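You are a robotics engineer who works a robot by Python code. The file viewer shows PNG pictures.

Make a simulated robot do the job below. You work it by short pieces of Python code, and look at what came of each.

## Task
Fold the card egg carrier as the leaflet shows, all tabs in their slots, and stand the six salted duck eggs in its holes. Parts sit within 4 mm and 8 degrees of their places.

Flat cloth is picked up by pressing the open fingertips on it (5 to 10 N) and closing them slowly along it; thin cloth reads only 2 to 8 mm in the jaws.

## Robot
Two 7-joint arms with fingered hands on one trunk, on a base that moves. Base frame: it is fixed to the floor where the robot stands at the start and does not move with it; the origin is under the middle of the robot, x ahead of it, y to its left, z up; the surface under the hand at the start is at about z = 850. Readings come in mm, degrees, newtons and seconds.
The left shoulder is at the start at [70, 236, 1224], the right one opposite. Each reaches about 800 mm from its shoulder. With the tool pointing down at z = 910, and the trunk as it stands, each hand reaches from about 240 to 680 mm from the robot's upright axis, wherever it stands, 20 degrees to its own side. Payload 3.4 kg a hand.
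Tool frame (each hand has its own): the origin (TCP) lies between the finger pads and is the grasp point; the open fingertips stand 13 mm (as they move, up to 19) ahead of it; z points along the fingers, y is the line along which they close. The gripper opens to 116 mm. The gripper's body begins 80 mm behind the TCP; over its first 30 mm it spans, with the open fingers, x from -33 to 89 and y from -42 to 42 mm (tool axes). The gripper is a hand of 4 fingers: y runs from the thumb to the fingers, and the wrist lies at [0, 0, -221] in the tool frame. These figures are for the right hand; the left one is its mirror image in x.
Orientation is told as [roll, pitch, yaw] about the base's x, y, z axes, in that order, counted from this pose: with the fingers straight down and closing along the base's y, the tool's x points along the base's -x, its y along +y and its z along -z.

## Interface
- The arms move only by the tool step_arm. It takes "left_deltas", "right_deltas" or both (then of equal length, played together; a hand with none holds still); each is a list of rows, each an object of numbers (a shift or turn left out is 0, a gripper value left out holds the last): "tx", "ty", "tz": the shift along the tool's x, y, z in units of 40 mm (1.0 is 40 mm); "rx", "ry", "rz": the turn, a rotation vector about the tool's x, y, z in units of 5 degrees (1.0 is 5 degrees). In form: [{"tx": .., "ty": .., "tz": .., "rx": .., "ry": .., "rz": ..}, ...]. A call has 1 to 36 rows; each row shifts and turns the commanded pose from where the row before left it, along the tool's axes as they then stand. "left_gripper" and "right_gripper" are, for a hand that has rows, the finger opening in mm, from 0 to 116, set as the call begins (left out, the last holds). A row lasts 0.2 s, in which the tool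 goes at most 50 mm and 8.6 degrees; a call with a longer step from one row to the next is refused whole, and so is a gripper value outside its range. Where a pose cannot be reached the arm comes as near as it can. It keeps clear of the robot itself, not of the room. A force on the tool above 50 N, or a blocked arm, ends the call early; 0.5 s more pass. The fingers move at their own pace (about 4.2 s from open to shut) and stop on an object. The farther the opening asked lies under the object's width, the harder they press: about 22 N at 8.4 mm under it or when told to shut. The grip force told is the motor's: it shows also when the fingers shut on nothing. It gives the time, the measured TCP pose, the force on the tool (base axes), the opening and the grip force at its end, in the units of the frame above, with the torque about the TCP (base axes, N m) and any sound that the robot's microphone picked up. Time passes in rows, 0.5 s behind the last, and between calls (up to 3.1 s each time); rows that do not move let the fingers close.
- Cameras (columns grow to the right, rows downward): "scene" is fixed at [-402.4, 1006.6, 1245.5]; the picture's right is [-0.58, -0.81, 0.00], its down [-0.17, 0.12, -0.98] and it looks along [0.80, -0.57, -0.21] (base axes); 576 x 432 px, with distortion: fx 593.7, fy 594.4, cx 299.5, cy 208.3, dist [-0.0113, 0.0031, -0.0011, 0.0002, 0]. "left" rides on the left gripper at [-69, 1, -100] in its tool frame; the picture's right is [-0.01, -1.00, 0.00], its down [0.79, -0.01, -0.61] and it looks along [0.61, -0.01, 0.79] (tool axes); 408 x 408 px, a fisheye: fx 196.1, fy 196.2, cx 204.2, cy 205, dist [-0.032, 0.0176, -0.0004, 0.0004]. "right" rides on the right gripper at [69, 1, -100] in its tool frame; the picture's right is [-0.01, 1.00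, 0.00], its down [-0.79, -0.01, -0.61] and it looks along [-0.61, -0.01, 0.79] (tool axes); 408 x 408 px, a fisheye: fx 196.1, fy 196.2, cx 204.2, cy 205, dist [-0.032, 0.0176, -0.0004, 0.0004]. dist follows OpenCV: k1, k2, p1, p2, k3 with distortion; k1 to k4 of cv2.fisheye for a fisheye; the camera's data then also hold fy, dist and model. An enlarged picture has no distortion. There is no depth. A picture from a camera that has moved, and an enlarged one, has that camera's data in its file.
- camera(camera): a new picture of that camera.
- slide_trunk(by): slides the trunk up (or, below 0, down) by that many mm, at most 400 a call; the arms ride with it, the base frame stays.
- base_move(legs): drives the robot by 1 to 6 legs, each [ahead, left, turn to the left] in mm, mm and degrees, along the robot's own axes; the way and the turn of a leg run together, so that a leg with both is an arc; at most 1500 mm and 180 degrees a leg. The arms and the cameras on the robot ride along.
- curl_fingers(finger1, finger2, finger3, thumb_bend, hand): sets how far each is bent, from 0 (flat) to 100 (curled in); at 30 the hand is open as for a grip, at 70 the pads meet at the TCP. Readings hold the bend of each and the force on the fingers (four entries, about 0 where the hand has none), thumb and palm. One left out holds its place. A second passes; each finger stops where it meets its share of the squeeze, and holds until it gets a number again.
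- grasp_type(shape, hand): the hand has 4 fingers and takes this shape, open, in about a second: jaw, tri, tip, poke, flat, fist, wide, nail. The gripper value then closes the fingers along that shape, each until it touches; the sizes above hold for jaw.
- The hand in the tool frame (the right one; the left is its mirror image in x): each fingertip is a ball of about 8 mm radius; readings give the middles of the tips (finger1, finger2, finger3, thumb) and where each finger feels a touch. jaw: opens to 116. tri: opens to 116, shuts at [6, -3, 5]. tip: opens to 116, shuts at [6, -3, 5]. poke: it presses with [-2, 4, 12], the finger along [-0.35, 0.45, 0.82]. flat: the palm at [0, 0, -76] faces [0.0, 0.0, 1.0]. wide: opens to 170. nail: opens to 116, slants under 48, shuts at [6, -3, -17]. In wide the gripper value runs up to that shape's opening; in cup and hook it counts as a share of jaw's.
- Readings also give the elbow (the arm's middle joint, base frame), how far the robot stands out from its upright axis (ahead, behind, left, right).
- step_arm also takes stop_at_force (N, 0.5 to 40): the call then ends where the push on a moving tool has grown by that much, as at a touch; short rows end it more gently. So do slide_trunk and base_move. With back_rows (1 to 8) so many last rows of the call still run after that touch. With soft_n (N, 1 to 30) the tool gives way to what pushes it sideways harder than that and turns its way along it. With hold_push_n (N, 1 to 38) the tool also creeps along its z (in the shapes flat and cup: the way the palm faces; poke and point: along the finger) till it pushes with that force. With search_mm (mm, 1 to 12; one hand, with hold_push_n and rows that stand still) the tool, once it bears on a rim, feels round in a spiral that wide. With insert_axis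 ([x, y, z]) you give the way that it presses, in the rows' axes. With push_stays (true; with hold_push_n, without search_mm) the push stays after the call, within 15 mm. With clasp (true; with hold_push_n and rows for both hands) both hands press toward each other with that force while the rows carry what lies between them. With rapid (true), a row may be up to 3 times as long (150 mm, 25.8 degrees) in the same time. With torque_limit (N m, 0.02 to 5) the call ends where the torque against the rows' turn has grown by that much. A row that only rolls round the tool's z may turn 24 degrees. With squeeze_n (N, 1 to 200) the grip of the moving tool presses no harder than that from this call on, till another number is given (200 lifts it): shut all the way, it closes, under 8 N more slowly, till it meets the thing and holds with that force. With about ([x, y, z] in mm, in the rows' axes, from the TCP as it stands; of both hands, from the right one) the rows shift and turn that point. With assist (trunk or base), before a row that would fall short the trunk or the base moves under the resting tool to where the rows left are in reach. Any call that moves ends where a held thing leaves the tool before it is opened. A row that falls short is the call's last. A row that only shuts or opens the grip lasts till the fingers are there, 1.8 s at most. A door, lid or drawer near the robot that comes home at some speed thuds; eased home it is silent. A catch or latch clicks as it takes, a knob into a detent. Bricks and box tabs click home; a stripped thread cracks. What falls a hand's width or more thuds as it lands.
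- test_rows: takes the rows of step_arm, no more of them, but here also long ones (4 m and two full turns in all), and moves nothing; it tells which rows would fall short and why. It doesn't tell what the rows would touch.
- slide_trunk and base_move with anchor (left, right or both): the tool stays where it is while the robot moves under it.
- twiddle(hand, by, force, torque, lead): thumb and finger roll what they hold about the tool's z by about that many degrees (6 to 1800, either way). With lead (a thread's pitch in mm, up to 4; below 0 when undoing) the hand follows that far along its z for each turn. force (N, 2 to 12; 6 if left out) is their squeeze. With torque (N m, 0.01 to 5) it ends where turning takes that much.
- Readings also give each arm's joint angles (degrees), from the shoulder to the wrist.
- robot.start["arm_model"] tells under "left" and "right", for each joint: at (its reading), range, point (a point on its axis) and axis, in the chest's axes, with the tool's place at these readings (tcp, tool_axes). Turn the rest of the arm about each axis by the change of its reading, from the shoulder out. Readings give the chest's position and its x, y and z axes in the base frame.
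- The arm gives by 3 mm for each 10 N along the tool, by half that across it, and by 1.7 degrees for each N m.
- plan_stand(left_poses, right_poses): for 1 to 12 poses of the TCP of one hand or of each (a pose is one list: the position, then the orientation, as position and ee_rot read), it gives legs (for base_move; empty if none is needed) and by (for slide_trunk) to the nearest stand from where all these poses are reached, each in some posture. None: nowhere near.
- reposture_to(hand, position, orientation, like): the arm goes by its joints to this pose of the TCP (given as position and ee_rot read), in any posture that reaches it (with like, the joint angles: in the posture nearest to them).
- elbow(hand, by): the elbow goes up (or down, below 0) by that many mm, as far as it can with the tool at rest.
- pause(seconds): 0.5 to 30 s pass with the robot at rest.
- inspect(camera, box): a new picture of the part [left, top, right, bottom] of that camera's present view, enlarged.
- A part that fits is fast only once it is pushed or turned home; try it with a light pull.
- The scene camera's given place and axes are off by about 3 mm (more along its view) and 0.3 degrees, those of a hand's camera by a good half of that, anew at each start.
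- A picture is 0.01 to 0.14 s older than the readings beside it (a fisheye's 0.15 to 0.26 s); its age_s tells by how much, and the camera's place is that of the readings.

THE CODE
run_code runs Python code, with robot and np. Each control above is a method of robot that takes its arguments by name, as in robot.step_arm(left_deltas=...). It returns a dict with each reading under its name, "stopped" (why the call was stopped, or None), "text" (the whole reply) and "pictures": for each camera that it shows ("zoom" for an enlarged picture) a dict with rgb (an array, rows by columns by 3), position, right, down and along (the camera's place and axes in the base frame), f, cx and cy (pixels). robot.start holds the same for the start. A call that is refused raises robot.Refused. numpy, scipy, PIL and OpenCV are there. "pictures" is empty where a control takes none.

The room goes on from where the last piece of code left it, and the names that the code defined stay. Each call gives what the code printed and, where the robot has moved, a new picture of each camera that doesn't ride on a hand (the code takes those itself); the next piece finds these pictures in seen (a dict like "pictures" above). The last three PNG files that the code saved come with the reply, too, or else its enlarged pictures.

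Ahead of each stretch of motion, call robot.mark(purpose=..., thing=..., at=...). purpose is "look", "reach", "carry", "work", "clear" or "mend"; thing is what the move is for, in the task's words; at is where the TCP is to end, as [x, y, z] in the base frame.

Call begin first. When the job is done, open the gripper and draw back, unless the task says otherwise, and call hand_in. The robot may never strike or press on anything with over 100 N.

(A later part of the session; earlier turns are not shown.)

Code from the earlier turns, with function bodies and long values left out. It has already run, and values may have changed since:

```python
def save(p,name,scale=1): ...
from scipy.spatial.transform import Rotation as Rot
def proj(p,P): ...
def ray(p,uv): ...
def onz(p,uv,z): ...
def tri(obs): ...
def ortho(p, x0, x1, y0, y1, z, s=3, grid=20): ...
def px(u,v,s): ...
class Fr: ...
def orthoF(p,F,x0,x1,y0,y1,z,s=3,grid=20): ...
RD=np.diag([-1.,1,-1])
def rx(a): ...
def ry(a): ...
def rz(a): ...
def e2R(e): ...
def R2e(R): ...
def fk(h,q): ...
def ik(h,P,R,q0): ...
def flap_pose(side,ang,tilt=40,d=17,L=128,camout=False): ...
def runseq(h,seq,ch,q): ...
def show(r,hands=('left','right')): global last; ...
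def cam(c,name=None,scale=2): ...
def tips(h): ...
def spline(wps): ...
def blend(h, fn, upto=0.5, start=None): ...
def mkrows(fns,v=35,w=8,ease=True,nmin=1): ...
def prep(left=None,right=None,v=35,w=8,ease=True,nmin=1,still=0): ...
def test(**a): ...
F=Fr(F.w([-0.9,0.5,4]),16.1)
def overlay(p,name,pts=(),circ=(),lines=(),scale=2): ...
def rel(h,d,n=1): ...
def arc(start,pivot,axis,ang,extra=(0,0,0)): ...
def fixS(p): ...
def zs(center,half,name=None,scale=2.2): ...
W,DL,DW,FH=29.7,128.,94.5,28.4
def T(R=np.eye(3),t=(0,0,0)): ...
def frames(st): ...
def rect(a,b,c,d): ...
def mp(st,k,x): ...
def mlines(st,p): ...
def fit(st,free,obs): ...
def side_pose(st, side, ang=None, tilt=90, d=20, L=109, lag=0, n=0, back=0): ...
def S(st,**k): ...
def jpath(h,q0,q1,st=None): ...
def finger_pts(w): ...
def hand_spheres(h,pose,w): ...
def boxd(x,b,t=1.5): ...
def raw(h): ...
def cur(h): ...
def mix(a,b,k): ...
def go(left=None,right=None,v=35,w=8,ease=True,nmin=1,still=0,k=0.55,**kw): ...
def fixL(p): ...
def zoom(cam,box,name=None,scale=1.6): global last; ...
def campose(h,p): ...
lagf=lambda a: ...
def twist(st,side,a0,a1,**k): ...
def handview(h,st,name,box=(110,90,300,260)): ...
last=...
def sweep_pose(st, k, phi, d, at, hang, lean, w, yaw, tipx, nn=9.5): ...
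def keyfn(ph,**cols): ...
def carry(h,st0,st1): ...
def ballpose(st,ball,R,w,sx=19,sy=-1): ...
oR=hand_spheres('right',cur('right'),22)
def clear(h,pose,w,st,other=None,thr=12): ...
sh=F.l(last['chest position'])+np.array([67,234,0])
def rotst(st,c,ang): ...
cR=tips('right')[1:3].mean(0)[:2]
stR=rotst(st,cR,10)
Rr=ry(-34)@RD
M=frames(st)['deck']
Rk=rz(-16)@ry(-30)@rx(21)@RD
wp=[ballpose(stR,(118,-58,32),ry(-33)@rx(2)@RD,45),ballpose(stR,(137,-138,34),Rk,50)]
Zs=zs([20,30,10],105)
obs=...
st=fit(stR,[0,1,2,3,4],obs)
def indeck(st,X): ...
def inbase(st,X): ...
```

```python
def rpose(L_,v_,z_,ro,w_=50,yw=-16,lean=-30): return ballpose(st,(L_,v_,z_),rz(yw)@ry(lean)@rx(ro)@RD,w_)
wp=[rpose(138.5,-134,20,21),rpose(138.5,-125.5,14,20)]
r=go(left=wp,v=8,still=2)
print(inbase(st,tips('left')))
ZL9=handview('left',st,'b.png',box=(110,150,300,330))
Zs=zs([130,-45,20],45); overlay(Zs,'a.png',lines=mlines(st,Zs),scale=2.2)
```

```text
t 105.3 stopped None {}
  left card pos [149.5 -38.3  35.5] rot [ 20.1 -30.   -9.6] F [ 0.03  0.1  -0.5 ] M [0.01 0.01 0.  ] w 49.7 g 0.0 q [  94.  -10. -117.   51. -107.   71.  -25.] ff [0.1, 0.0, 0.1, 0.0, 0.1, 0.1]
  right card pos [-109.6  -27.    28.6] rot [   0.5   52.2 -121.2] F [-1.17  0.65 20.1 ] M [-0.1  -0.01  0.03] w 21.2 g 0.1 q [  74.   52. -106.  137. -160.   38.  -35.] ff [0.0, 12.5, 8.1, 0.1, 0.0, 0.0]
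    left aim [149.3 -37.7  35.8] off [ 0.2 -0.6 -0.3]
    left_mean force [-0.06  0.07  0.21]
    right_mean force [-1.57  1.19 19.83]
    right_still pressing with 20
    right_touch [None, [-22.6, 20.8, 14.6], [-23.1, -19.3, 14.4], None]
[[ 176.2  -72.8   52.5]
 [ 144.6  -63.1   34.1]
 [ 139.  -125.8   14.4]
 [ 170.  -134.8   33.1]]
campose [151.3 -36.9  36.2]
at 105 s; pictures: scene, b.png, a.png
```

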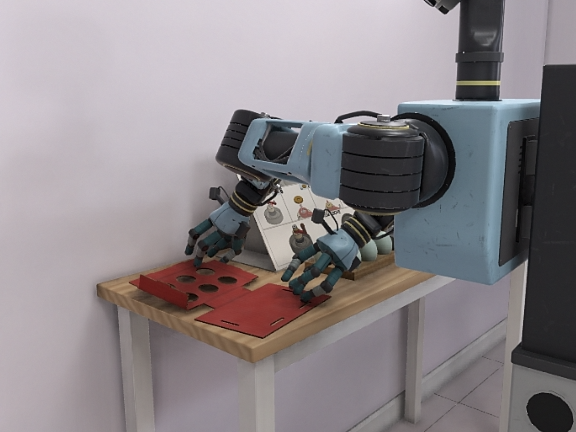

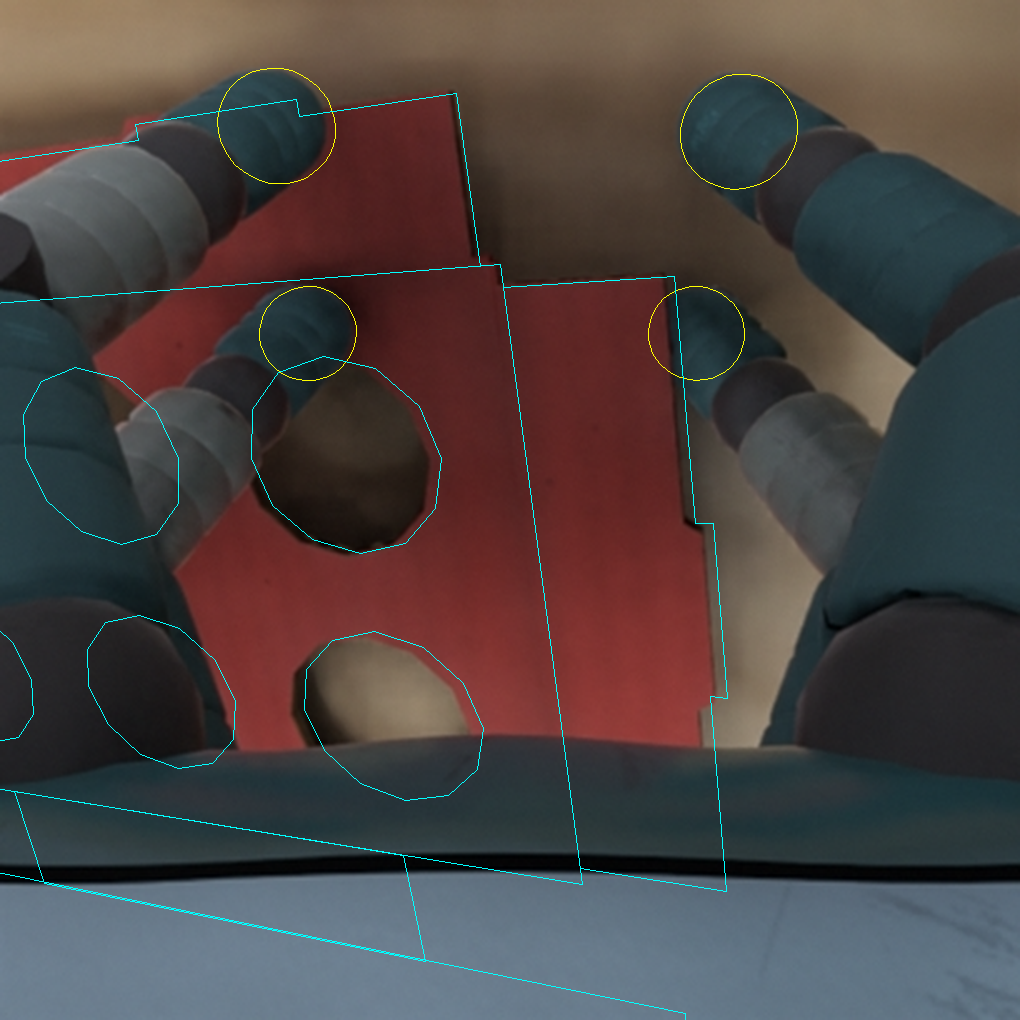

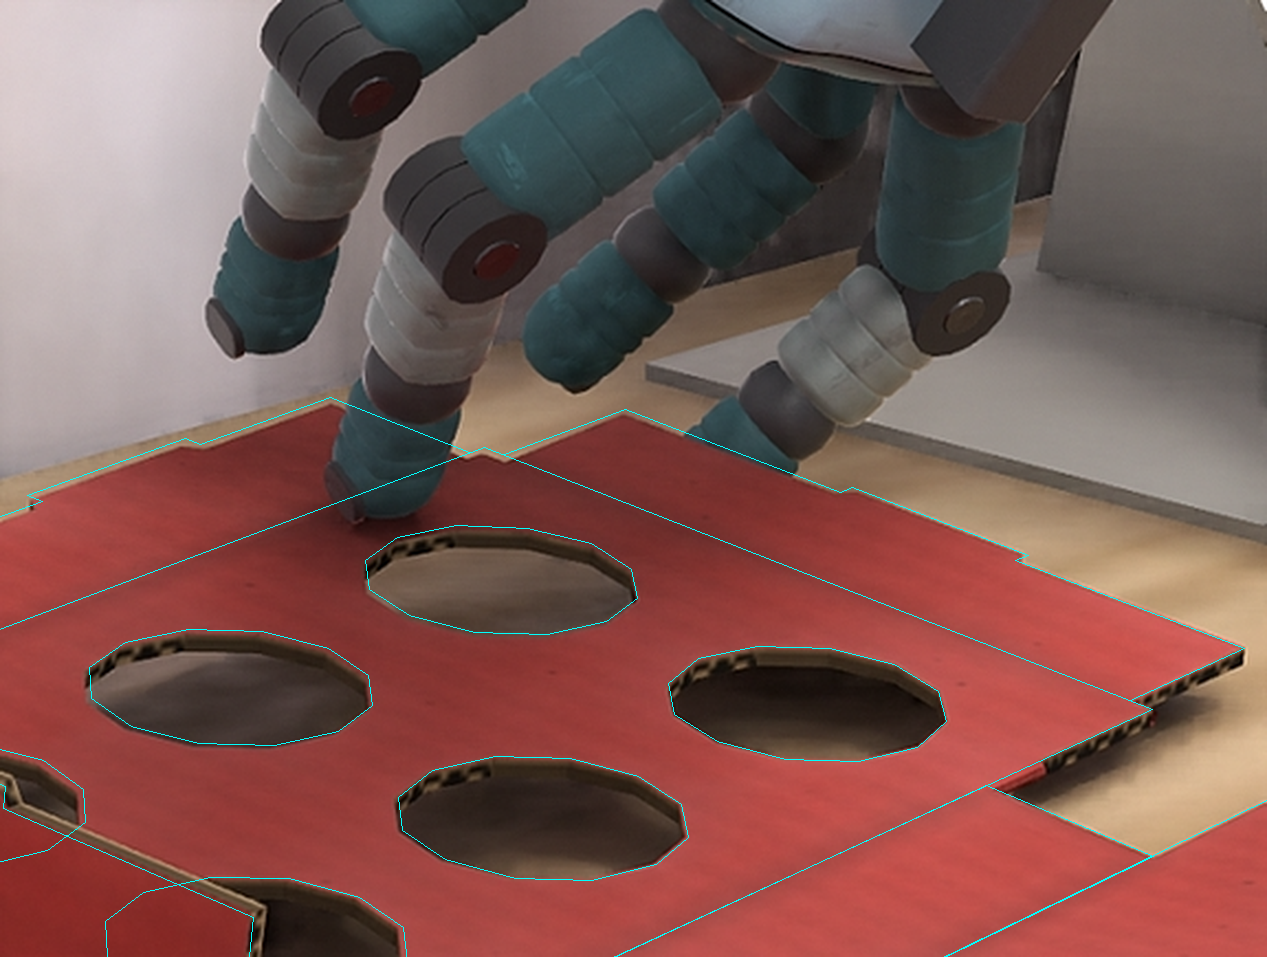

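```python
kf=keyfn([20,14,7.5,1,-5.5],v=[-125.8,-123.8,-122.6,-119.8,-114.5],z=[14.2,15.2,17,19,21],yw=[-16,-13.5,-11,-8.5,-6.5],lean=[-30,-29,-28,-27,-26])
fnD=blend('left',lambda s:(lambda k:rpose(139,k['v'],k['z'],k['ph'],50,k['yw'],k['lean']))(kf(s)),.3)
for s in np.linspace(0,1,5):
    P,R=fnD(s); print(inbase(st,P+np.array([[19,-33,5],[19,33,5]])@R.T).tolist())
robot.mark(purpose='work',thing='card egg carrier (fold and crease the right flap)',at=F.w(fnD(1)[0]).tolist())
r=go(left=fnD,v=5,w=3.5,still=2)
print(inbase(st,tips('left')))
sx=S(st,h1=1,h2=0,fr=58)
ZL9=handview('left',sx,'b.png',box=(110,150,300,330))
Zs=zs([100,-30,10],55); overlay(Zs,'a.png',lines=mlines(sx,Zs),scale=2.2)
```

```text
[[138.6, -125.9, 13.8], [144.8, -63.1, 33.4]]
[[138.9, -123.8, 15.1], [146.3, -59.7, 29.1]]
[[139.0, -122.6, 17.0], [147.5, -57.6, 24.6]]
[[139.0, -119.8, 19.0], [148.2, -54.5, 20.0]]
[[139.0, -114.5, 21.0], [149.2, -49.5, 15.3]]
t 108.5 stopped None {}
  left card pos [152.  -20.6  29.2] rot [ -5.1 -26.2  -0.2] F [ 0.36 -0.21  0.6 ] M [ 0.01 -0.01 -0.04] w 48.8 g 0.1 q [  93.   10. -109.   66. -101.   56.  -28.] ff [0.0, 0.2, 0.1, 0.1, 0.0, 0.0]
  right card pos [-109.3  -27.3   27.7] rot [   0.3   52.2 -121.3] F [ 0.04 -0.95 21.2 ] M [-0.09  0.01 -0.06] w 22.2 g 0.1 q [  74.   52. -106.  137. -160.   38.  -35.] ff [0.1, 10.1, 10.6, 0.0, 0.0, 0.0]
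    left aim [151.7 -20.9  29.5] off [ 0.2  0.3 -0.3]
    left_mean force [-0.03 -0.05  0.19]
    right_mean force [ 0.01 -0.17 20.04]
    right_still pressing with 20
    right_touch [None, [-23.1, 21.6, 13.8], [-22.3, -20.4, 14.4], None]
[[ 183.   -53.8   32.4]
 [ 149.5  -48.9   15.2]
 [ 139.4 -113.2   20.9]
 [ 172.9 -118.    37.7]]
campose [152.  -19.4  29.6]
at 108 s; pictures: scene, b.png, a.png
```

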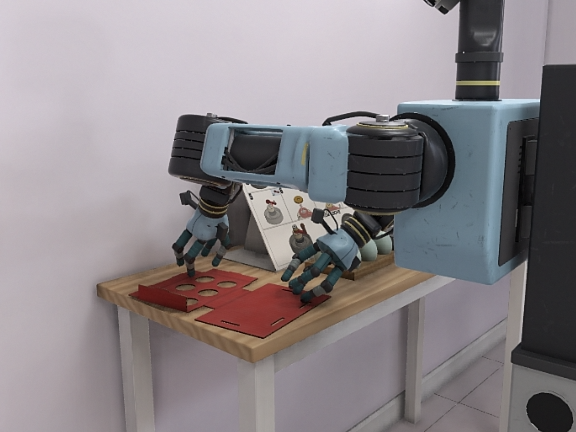

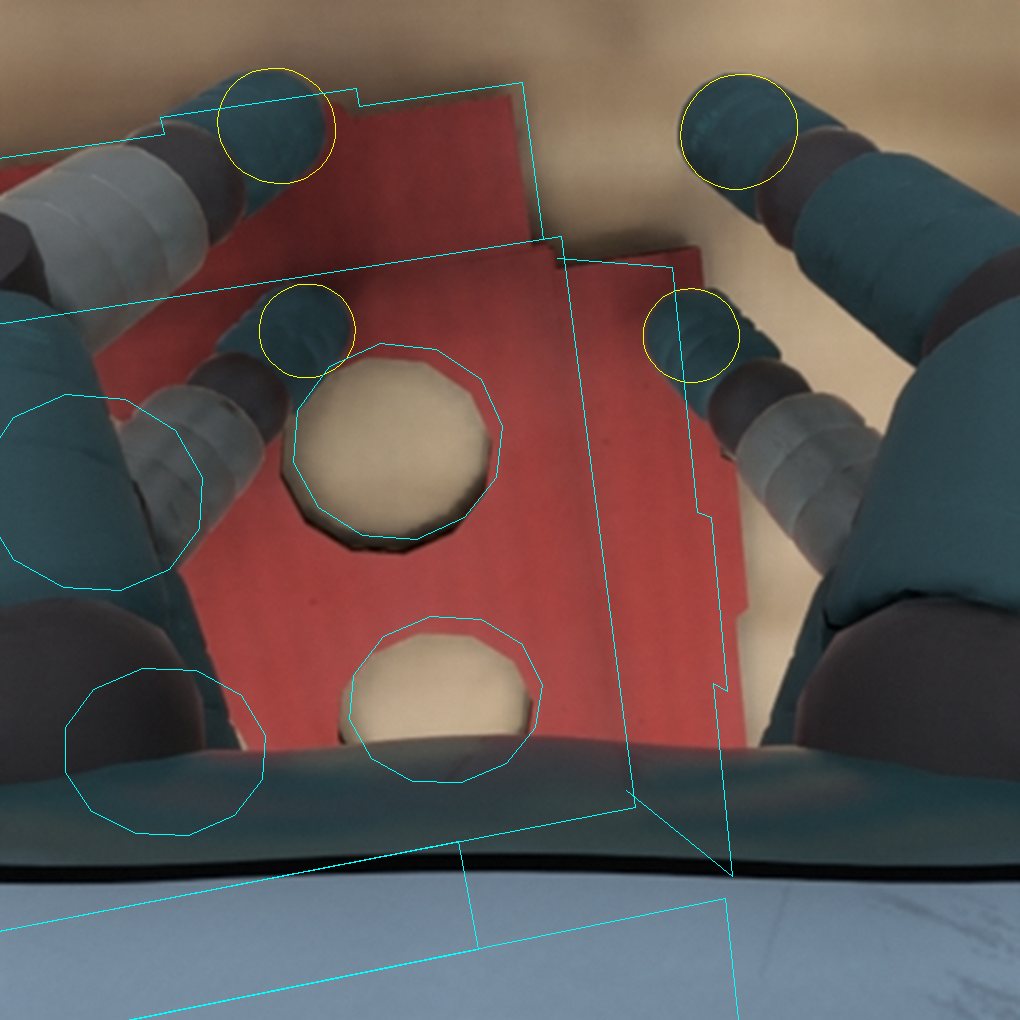

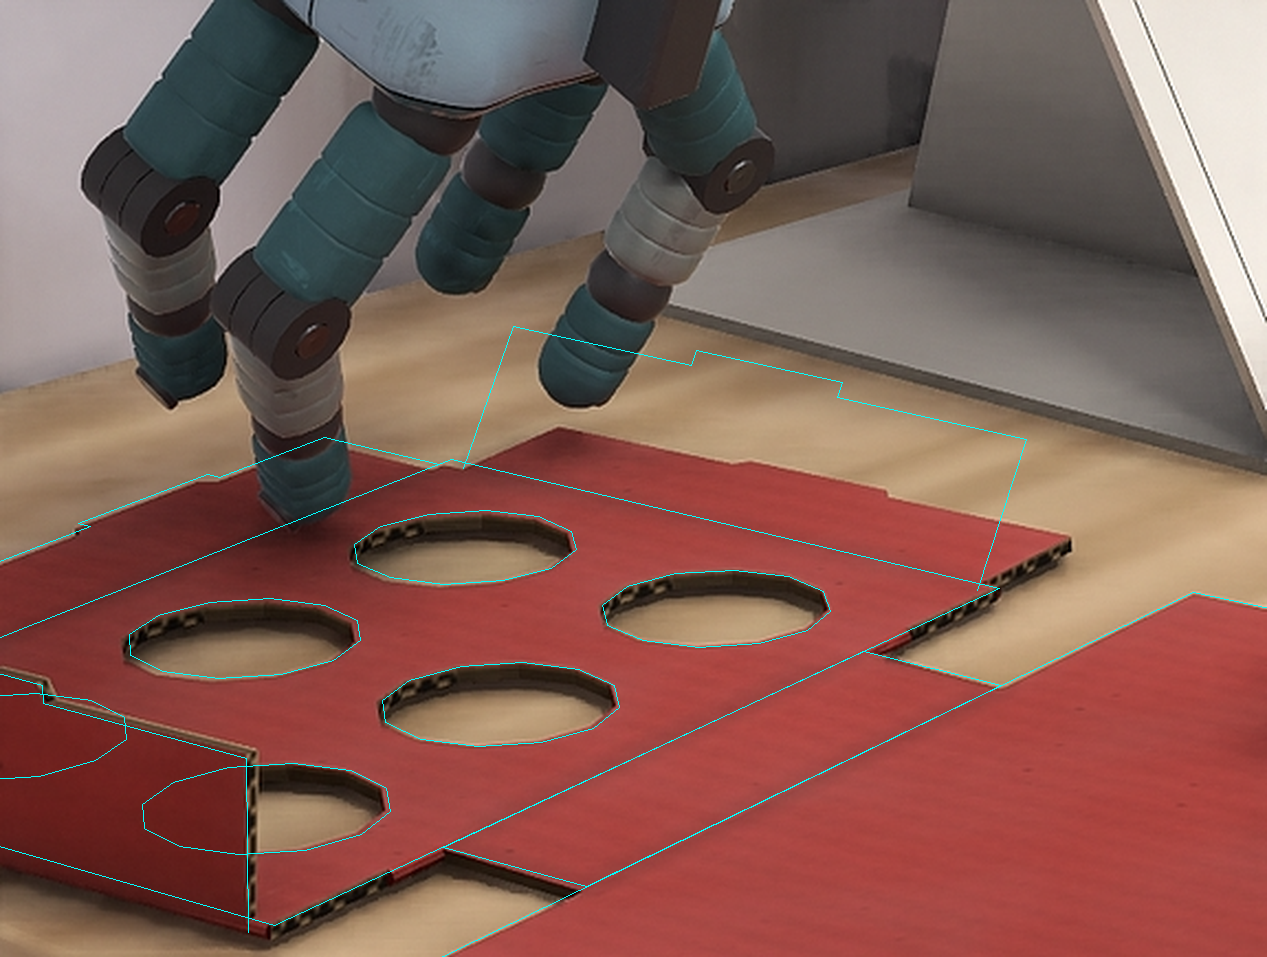

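```python
robot.mark(purpose='mend',thing='card egg carrier (take the right flap again, pinching rim and edge)',at=F.w(rpose(122,-135,14,0,56,0,-34)[0]).tolist())
r=go(left=[rpose(133,-131,17,-2,56,-3,-32),rpose(122,-135,13.5,0,56,0,-35)],v=8,w=4,left_gripper=56,still=2)
print(inbase(st,tips('left')))
sx=S(st,h1=8,h2=-1.7,fr=2)
ZL9=handview('left',sx,'b.png',box=(110,150,300,330))
Zs=zs([100,-20,10],55); overlay(Zs,'a.png',lines=mlines(sx,Zs),circ=[(t,8) for t in tips('left')],scale=2.2)
```

```text
t 110.1 stopped None {}
  left card pos [129.8 -39.   28.1] rot [ -0.4 -34.9   6.1] F [ 0.34 -0.62  0.4 ] M [-0.01 -0.02  0.04] w 55.7 g 0.1 q [  95.    4. -114.   74. -115.   62.   -2.] ff [0.0, 0.0, 0.0, 0.0, 0.0, 0.0]
  right card pos [-109.2  -27.3   27.7] rot [   0.2   52.2 -121.4] F [ 0.7  -1.55 19.  ] M [-0.09  0.04 -0.05] w 22.2 g 0.1 q [  74.   52. -106.  136. -160.   38.  -35.] ff [0.0, 9.2, 10.2, 0.1, 0.0, 0.0]
    left aim [129.3 -39.2  27. ] off [0.5 0.3 1.1]
    left_mean force [ 0.28 -0.06  0.09]
    right_mean force [ 0.41 -1.32 19.5 ]
    right_still pressing with 20
    right_touch [None, [-23.0, 21.2, 14.1], [-23.2, -22.6, 14.4], None]
[[ 153.6  -63.5   35.9]
 [ 121.9  -62.6   13.8]
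 [ 122.2 -135.5   14.1]
 [ 153.5 -135.1   35.7]]
campose [131.2 -37.6  28.4]
at 110 s; pictures: scene, b.png, a.png
```

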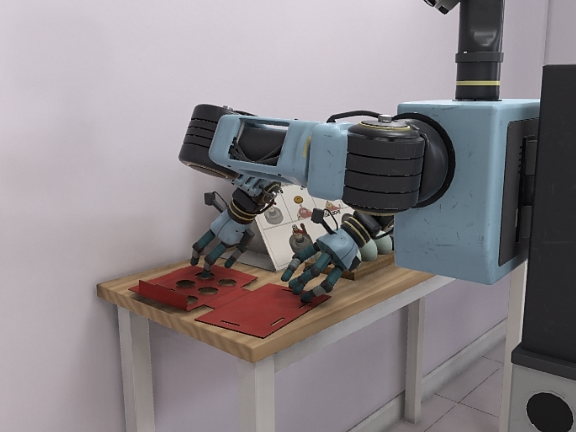

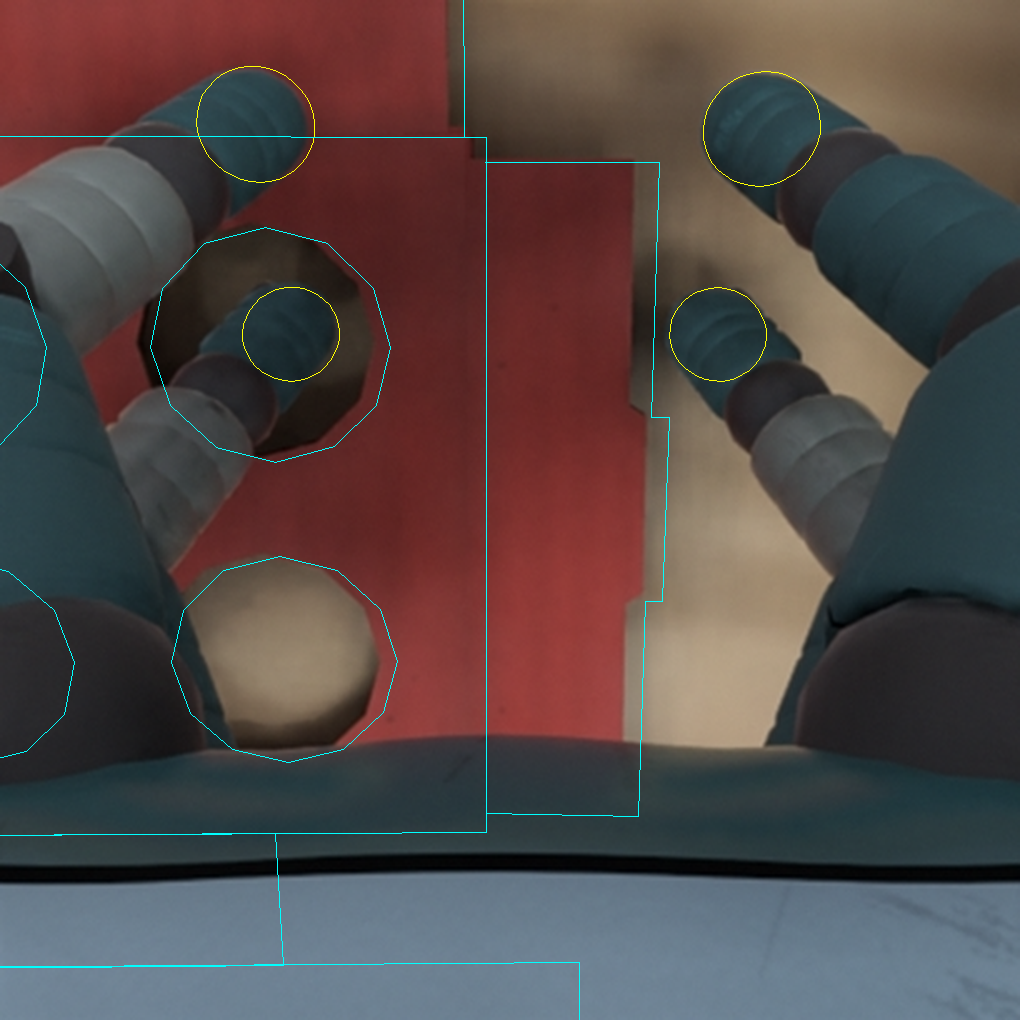

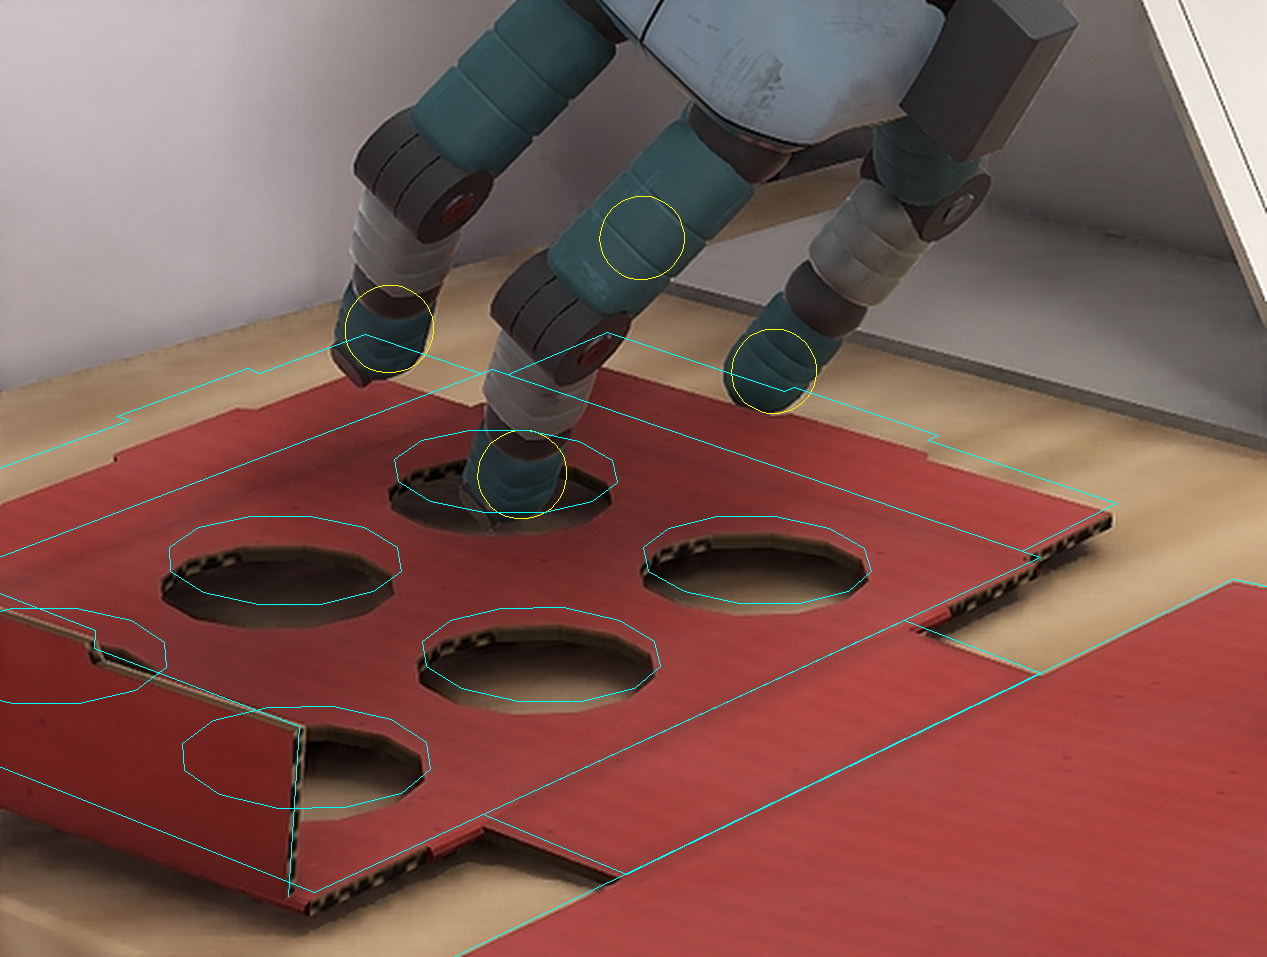

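```python
obs=[(Zs,'base',(0,-112.5,1.5),px(1232,581,2.2)),(Zs,'fr',(4,-FH,1.5),px(1111,513,2.2)),(Zs,'deck',(0,55,1.5),px(484,828,2.2)),(Zs,'deck',(0,DW,1.5),px(309,903,2.2)),(Zs,'deck',(DL,-DW,1.5),px(486,403,2.2)),(Zs,'deck',(93,0,1.5),px(278,586,2.2)),(Zs,'deck',(93,-58,1.5),px(500,496,2.2))]
st=fit(S(sx,fr=0),[0,1,2,3,4],obs)
P,R=cur('left')
r=go(left=[(P+[0,0.5,-2.6],R)],still=4,left_gripper=30,squeeze_n=5)
print(inbase(st,tips('left')),last['left_fingertips'])
ZL9=handview('left',st,'b.png',box=(110,150,300,330))
Zs=zs([100,-40,10],40); overlay(Zs,'a.png',lines=mlines(st,Zs),scale=2.2)
```

```text
fit [-16.3  45.8   6.5   6.1  -2.   91.3   0.    0. ] res mm [-0.4  0.2  0.1  0.6 -0.5 -0.7  0.5 -0.1 -0.1 -0.4  0.3  0.2  0.1  0.2]
t 111.3 stopped None {}
  left card pos [129.9 -38.3  24.6] rot [ -0.4 -34.7   6.2] F [-0.69  0.51  0.3 ] M [-0.01  0.01  0.04] w 33.7 g 5.0 q [  95.    4. -114.   74. -116.   62.   -2.] ff [0.0, 5.1, 5.1, 0.0, 0.1, 0.0]
  right card pos [-108.9  -27.3   27.5] rot [   0.1   52.2 -121.4] F [ 0.9 -1.2 18.6] M [-0.08  0.04  0.01] w 22.9 g 0.0 q [  74.   52. -106.  136. -160.   38.  -35.] ff [0.0, 7.5, 11.4, 0.1, 0.0, 0.1]
    left aim [129.6 -38.6  25. ] off [ 0.3  0.2 -0.4]
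    left_mean force [ 0.01  0.35 -0.08]
    left_touch [None, [17.4, 22.2, 5.5], [18.5, -21.6, 4.6], None]
    right_mean force [ 1.17 -1.02 18.63]
    right_still pressing with 20
    right_touch [None, [-23.2, 22.5, 13.2], [-23.3, -21.9, 13.3], None]
[[ 152.4  -83.    34.6]
 [ 122.9  -72.3   10.6]
 [ 122.  -127.8   11.1]
 [ 152.9 -121.5   34.9]] [[-18.5, 17.4, 2.6], [19.5, 27.9, 5.4], [19.7, -27.6, 5.0], [-19.2, -21.1, 3.0]]
campose [131.6 -37.3  25.2]
at 111 s; pictures: scene, b.png, a.png
```

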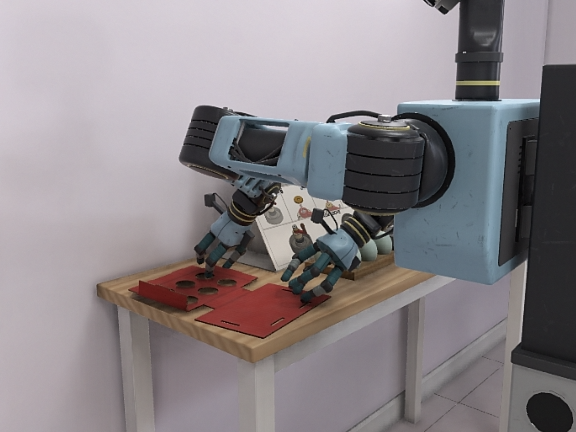

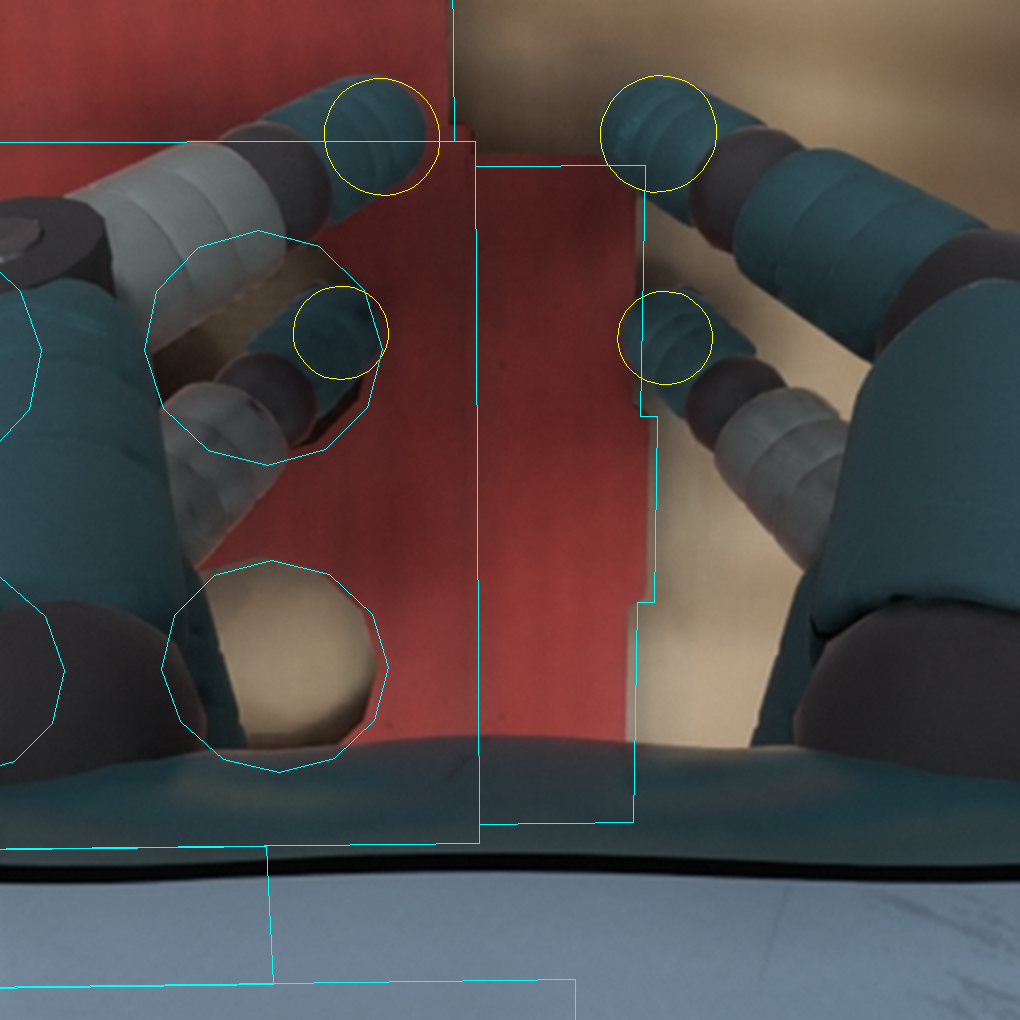

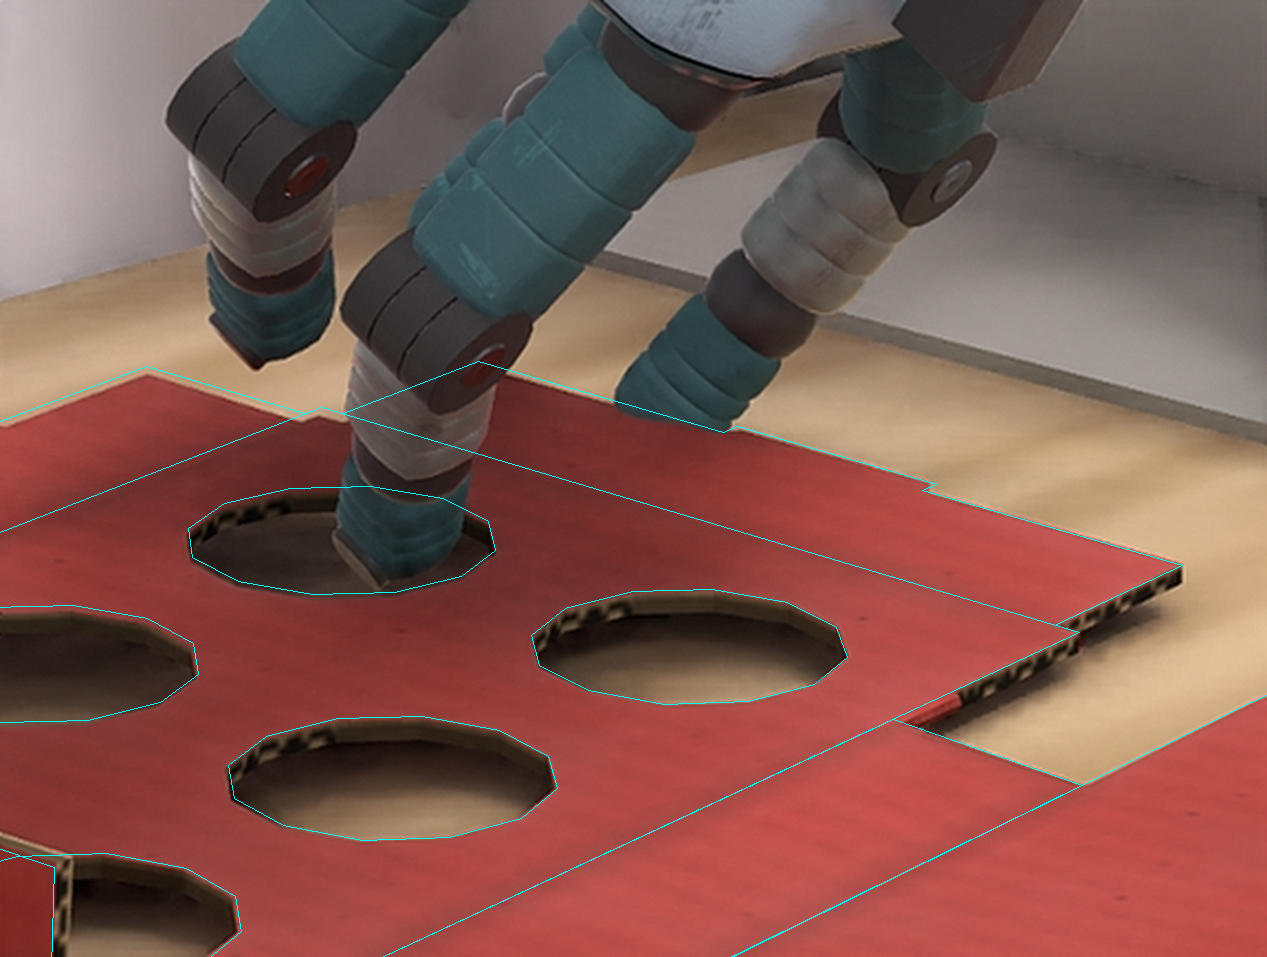

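```python
robot.mark(purpose='work',thing='card egg carrier (fold and crease the right flap)',at=F.w(rpose(122,-72,16,6,40,0,-25)[0]).tolist())
P,R=cur('right')
r=go(right=[cur('right')],still=2,hold_push_n=30,insert_axis=(R.T@[0,0,-1.]).tolist(),push_stays=True)
P0,R0_=cur('left'); Mb=frames(st)['base']; eu,ev=Mb[:3,0],Mb[:3,1]
rim=P0+R0_@np.array([19,22.3,5])
def fnE(s):
    ph_=np.radians(35*s); dv_,dz=16.2+28.4*np.cos(ph_),28.4*np.sin(ph_)
    R=Rot.from_rotvec(-eu*np.arctan2(dz,dv_)).as_matrix()@R0_
    return rim+np.array([0,0,8*s**.7])-eu*s-R@np.array([19,np.hypot(dv_,dz)/2,5]),R
r=go(left=fnE,v=5,w=4,still=2,left_gripper=25)
print(inbase(st,tips('left')),last['left_fingertips'])
sx=S(st,h1=9,h2=-1.3,fr=35)
ZL9=handview('left',sx,'b.png',box=(110,150,300,330))
Zs=zs([100,-40,15],45); overlay(Zs,'a.png',lines=mlines(sx,Zs),scale=2.2)
```

```text
t 112.2 stopped None {}
  left card pos [129.7 -38.3  24.9] rot [ -0.4 -34.7   6.2] F [ 0.5   0.27 -0.2 ] M [-0.01  0.01  0.  ] w 33.7 g 4.6 q [  95.    4. -115.   74. -116.   62.   -2.] ff [0.0, 5.0, 5.1, 0.1, 0.0, 0.1]
  right card pos [-109.1  -27.5   27.5] rot [   0.1   52.5 -121.5] F [ 2.81 -1.44 32.  ] M [-0.05  0.13 -0.06] w 22.8 g 0.0 q [  73.   52. -106.  136. -160.   38.  -35.] ff [0.1, 12.1, 19.2, 0.0, 0.0, 0.1]
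    right aim [-109.4  -27.1   27.6] off [ 0.3 -0.4 -0.1]
    left_mean force [0.14 0.1  0.05]
    left_touch [None, [17.5, 21.6, 4.8], [19.2, -22.7, 5.3], None]
    right_mean force [ 2.41 -0.88 26.42]
    right_still pressing with 30
    right_touch [None, [-23.3, 23.5, 14.0], [-23.2, -22.5, 13.4], None]
t 114.7 stopped None {}
  left card pos [127.  -30.1  38.7] rot [-27.  -32.2  21.2] F [0.48 3.82 0.2 ] M [ 0.08  0.03 -0.04] w 25.9 g 0.1 q [  95.   21. -112.   89. -125.   45.   12.] ff [0.1, 3.4, 0.1, 0.1, 0.0, 0.0]
  right card pos [-108.9  -27.5   27.7] rot [   0.5   52.2 -121.4] F [ 2.26 -3.36 28.9 ] M [-0.13  0.11 -0.12] w 22.1 g 0.0 q [  74.   52. -106.  136. -160.   38.  -35.] ff [0.0, 11.5, 17.6, 0.0, 0.0, 0.2]
    left aim [127.8 -30.3  39.8] off [-0.8  0.1 -1.1]
    left_mean force [-0.18  2.5   0.  ]
    left_touch [None, [19.8, 16.1, 7.3], None, None]
    right_mean force [ 2.05 -4.03 29.87]
    right_still pressing with 30
    right_touch [None, [-23.0, 22.8, 14.6], [-23.1, -21.8, 14.3], None]
[[ 152.8  -71.    39.2]
 [ 121.9  -77.9   17.4]
 [ 121.3 -115.5   35.3]
 [ 151.9 -108.3   55.9]] [[-18.9, 19.9, 5.1], [19.4, 21.7, 6.1], [18.5, -19.9, 4.3], [-19.1, -20.9, 4.0]]
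campose [127.5 -28.   40.6]
at 115 s; pictures: scene, b.png, a.png
```

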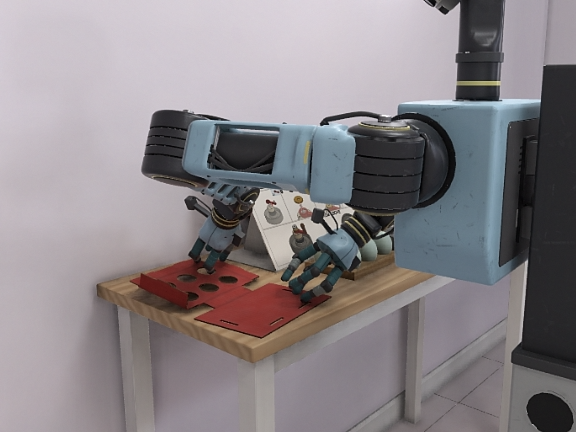

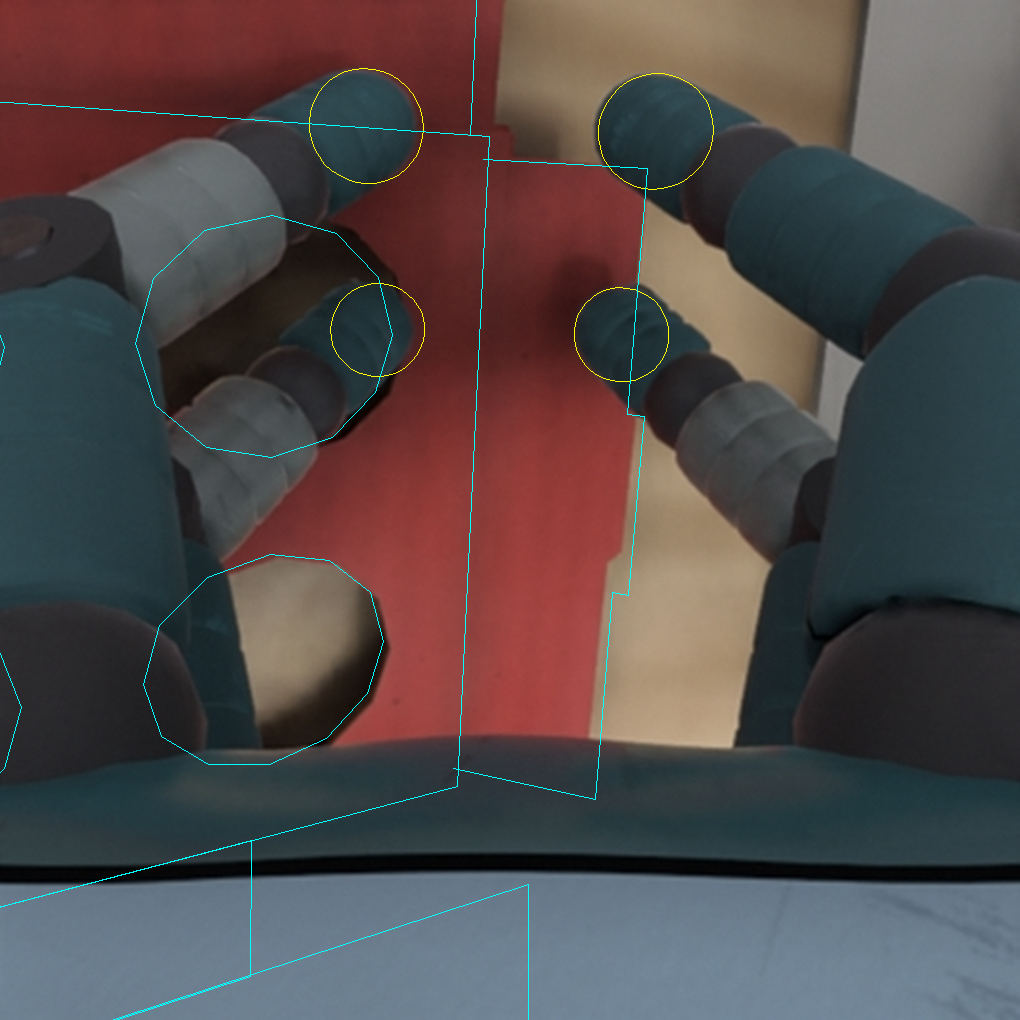

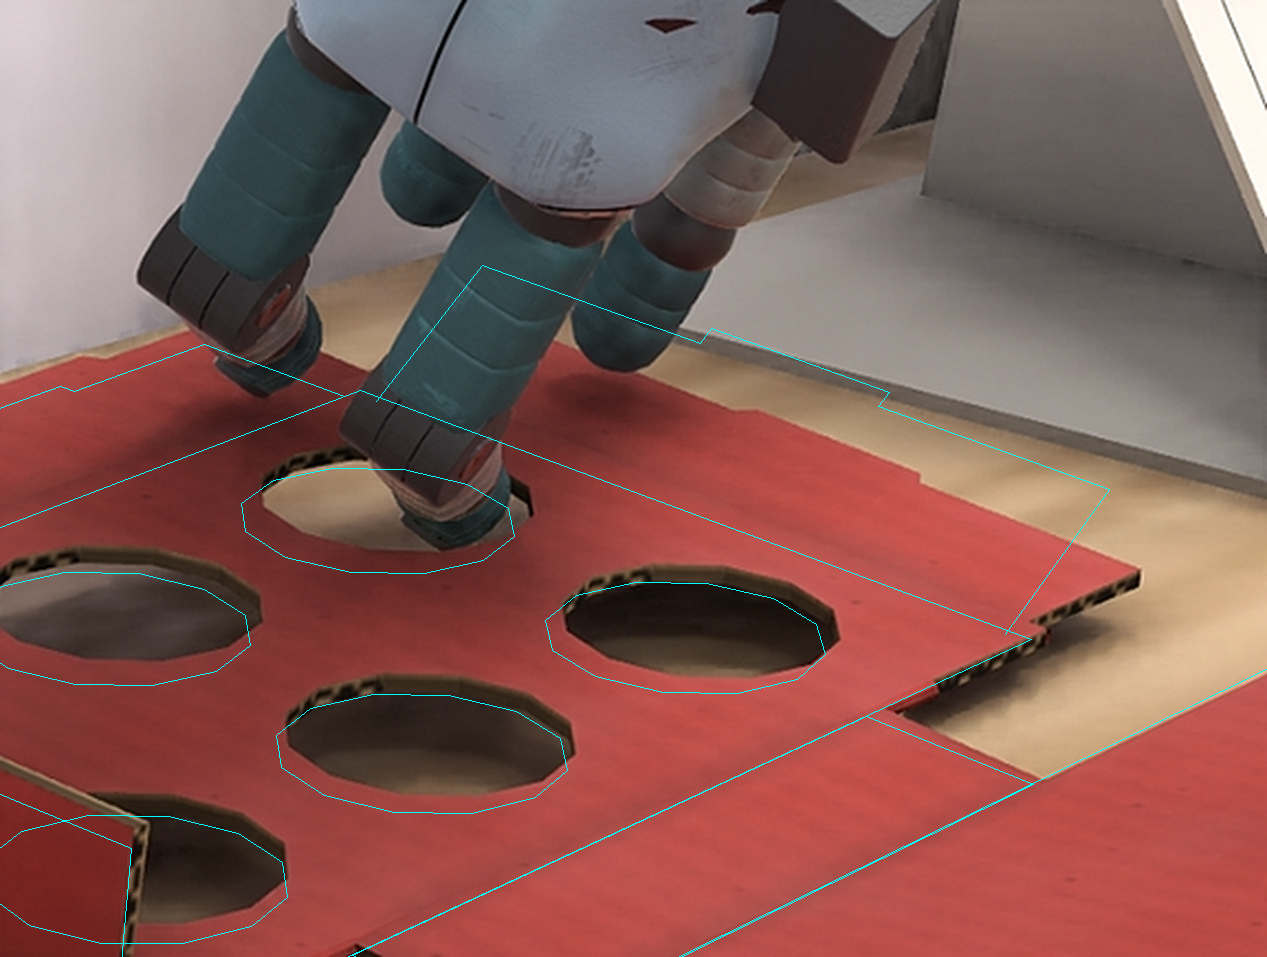

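```python
st=S(st,h1=11.5,h2=-1.3,fr=0,dy=5.6,dv=44,du=-15.3)
g0=side_pose(st,1,ang=91,lag=0,L=100,d=21)
above=side_pose(st,1,ang=91,lag=0,L=100,d=21,back=26)
P,R=cur('left')
wp=[(P+[-3,12,10],Rot.from_rotvec(eu*np.radians(8)).as_matrix()@R),ballpose(st,(105,-50,52),ry(-24)@rx(-4)@RD,26),above]
fn=spline([cur('left')]+wp); oR=hand_spheres('right',cur('right'),22)
for s in np.linspace(0,1,12): print(round(s,2),fn(s)[0].round(),clear('left',fn(s),26,st,oR))
r=test(left=wp+[g0]+[side_pose(S(st,h1=a),1,ang=91,lag=0,L=100,d=21) for a in (30,50,70,80,88)],v=60,w=10)
```

```text
0.0 [127. -30.  39.] {'deck': ('f20', -3.8), 'fr': ('f30', 2.6), 'ft': ('f10', 1.1)}
0.09 [126. -26.  44.] {'deck': ('f20', 1.5), 'fr': ('f30', 5.9), 'ft': ('f10', 7.7)}
0.18 [125. -19.  49.] {'deck': ('f21', 10.0), 'fr': ('f30', 9.1)}
0.27 [121. -10.  53.] {'deck': ('f20', 8.4)}
0.36 [117.   3.  57.] {'deck': ('f20', 10.8)}
0.45 [111.  18.  60.] {}
0.55 [106.  34.  62.] {}
0.64 [100.  52.  64.] {}
0.73 [94. 73. 66.] {}
0.82 [88. 95. 68.] {}
0.91 [ 82. 120.  69.] {'fl': ('f20', 5.6)}
1.0 [ 75. 147.  69.] {}
[15] left hand would fall short: row 13, 14, 15 (row 13: joint 3, 4, 5 at its end (1 is at the shoulder); short by 11.0 mm and 5.0 degrees; another posture of the arm reaches the last pose; with assist the robot looks for a place from which the rows are in reach)
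left fingertips at the last pose, as now bent (base frame): [[482.0, 589.0, 982.0], [480.0, 590.0, 944.0], [496.0, 551.0, 944.0], [497.0, 551.0, 982.0]]
at 115 s; pictures: scene
```

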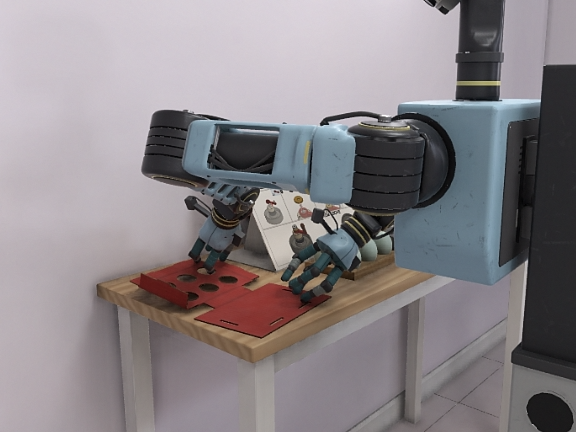

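```python
for lg in (0,8):
  for amax in (66,72,78):
    rows=prep(left=wp+[g0]+[side_pose(S(st,h1=a),1,ang=91,lag=lg,L=108,d=21) for a in (30,50,amax)],v=50,w=6); print(lg,amax,robot.test_rows(**rows)['text'][:150].split('\n')[0])
def top_pose(st,ang=None,tilt=40,d=20,at=-30,lag=0,n=0,back=0,cam=1):
    # right hand on the top flap; wrist tilted toward -v; lower (right) pair on the flap; cam=1: camera toward +v
    s=np.array(st,float)
    if ang is not None: s[7]=ang
    M=frames(s)['ft']
    R=M[:3,:3]@ry(-lag)@ry(90)@rx(tilt)@rz(-90*cam)@RD
    return mp(s,'ft',(d,at,n))-R@np.array([-19*cam,0,4.+back]),R
su=S(st,h1=72,h2=-1)
hl=side_pose(su,1,ang=91,lag=0,L=108,d=21); oL=hand_spheres('left',hl,3)
ch=F.l(last['chest position'])
seq=[(side_pose(su,-1,ang=0,lag=18,L=105,d=22,tilt=60,back=30),26,0),(side_pose(su,-1,ang=0,lag=15,L=105,d=22,tilt=60),26,0)]+[(side_pose(su,-1,ang=a,lag=15,L=105,d=22,tilt=60),3,a) for a in (30,60,90)]
for p,w_,a in seq: print(a,{k:v for k,v in clear('right',p,w_,S(su,fr=a),oL,40).items() if k not in('fr','deck')})
runseq('right',[cur('right'),(np.array([-50,-90,90.]),rz(70)@ry(-55)@rz(180)@RD)]+[s[0] for s in seq],ch,last['right_joint angles'])
for tl in (35,50):
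    seq=[(top_pose(su,a,tl,lag=15),3,a) for a in (0,30,60,80)]
    for p,w_,a in seq: print(a,{k:v for k,v in clear('right',p,w_,S(su,fr=91,ft=a),oL,40).items() if k not in('ft','deck')})
    runseq('right',[s[0] for s in seq],ch,[84,50,-85,98,-50,63,-139])
```

```text
0 66 every row is in reach
0 72 every row is in reach
0 78 left hand would fall short: row 20 (row 20: joint 3, 4, 5 at its end (1 is at the shoulder); short by 9.0 mm and 4.0 degrees; another posture of the a
8 66 every row is in reach
8 72 every row is in reach
8 78 every row is in reach
0 {'leaflet': ('f24', 19.1)}
0 {'ft': ('th0', 27.6), 'leaflet': ('f24', 9.3)}
30 {'ft': ('th0', 24.1)}
60 {'ft': ('th0', 22.8)}
90 {'ft': ('th0', 21.1)}
right [-109.  -27.   28.] [  64.   52.  -97.  135. -156.   39.  -44.] 0.0 elbow [-248. -473.  215.]
right [-50. -90.  90.] [  72.   65.  -88.  125.  -89.   30. -108.] 0.1 elbow [-282. -510.  258.]
right [  32. -106.  130.] [  71.   48.  -73.   90.  -55.   60. -130.] 0.0 elbow [-223. -460.  244.]
right [ 33. -81. 113.] [  70.   43.  -73.   86.  -55.   60. -133.] 0.0 elbow [-210. -441.  232.]
right [ 16. -76. 119.] [  69.   51.  -72.  115. -101.   49.  -73.] 0.0 elbow [-234. -470.  239.]
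right [  4. -63. 123.] [  77.   39.  -80.  124. -133.   75.  -22.] 0.0 elbow [-191. -423.  254.]
right [ -0. -46. 124.] [  91.   14.  -93.  109. -130.  101.    9.] 0.0 elbow [-146. -315.  302.]
0 {}
30 {}
60 {'fr': ('f34', 37.5)}
80 {'fr': ('f35', 32.4), 'hand': ('th0', 39.7)}
right [ 44.  33. 181.] [  96.   12.  -89.   62.  -57.   73. -137.] 0.0 elbow [-146. -306.  332.]
right [ 27.  31. 180.] [  98.   29.  -92.   99.  -89.   49. -121.] 0.0 elbow [-166. -380.  335.]
right [ 12.  30. 171.] [  86.   36.  -92.  121. -147.   46.  -96.] 0.0 elbow [-179. -411.  283.]
right [  6.  29. 161.] [  11.    7.  -34.  124. -164.   50. -172.] 10.8 elbow [-341. -290.   36.]
0 {}
30 {'fr': ('f35', 30.0)}
60 {'fr': ('f35', 24.8)}
80 {'fr': ('f35', 18.8)}
right [ 45.  29. 184.] [  88.   21.  -83.   69.  -53.   65. -143.] 0.0 elbow [-152. -345.  297.]
right [ 26.  27. 183.] [  87.   35.  -85.   99.  -77.   40. -140.] 0.0 elbow [-177. -408.  292.]
right [ 10.  26. 172.] [  69.   42.  -76.  117. -127.   30. -128.] 0.0 elbow [-207. -435.  226.]
right [  3.  25. 162.] [  43.   39.  -61.  120. -151.   25. -141.] 0.0 elbow [-251. -426.  143.]
at 115 s; pictures: scene
```

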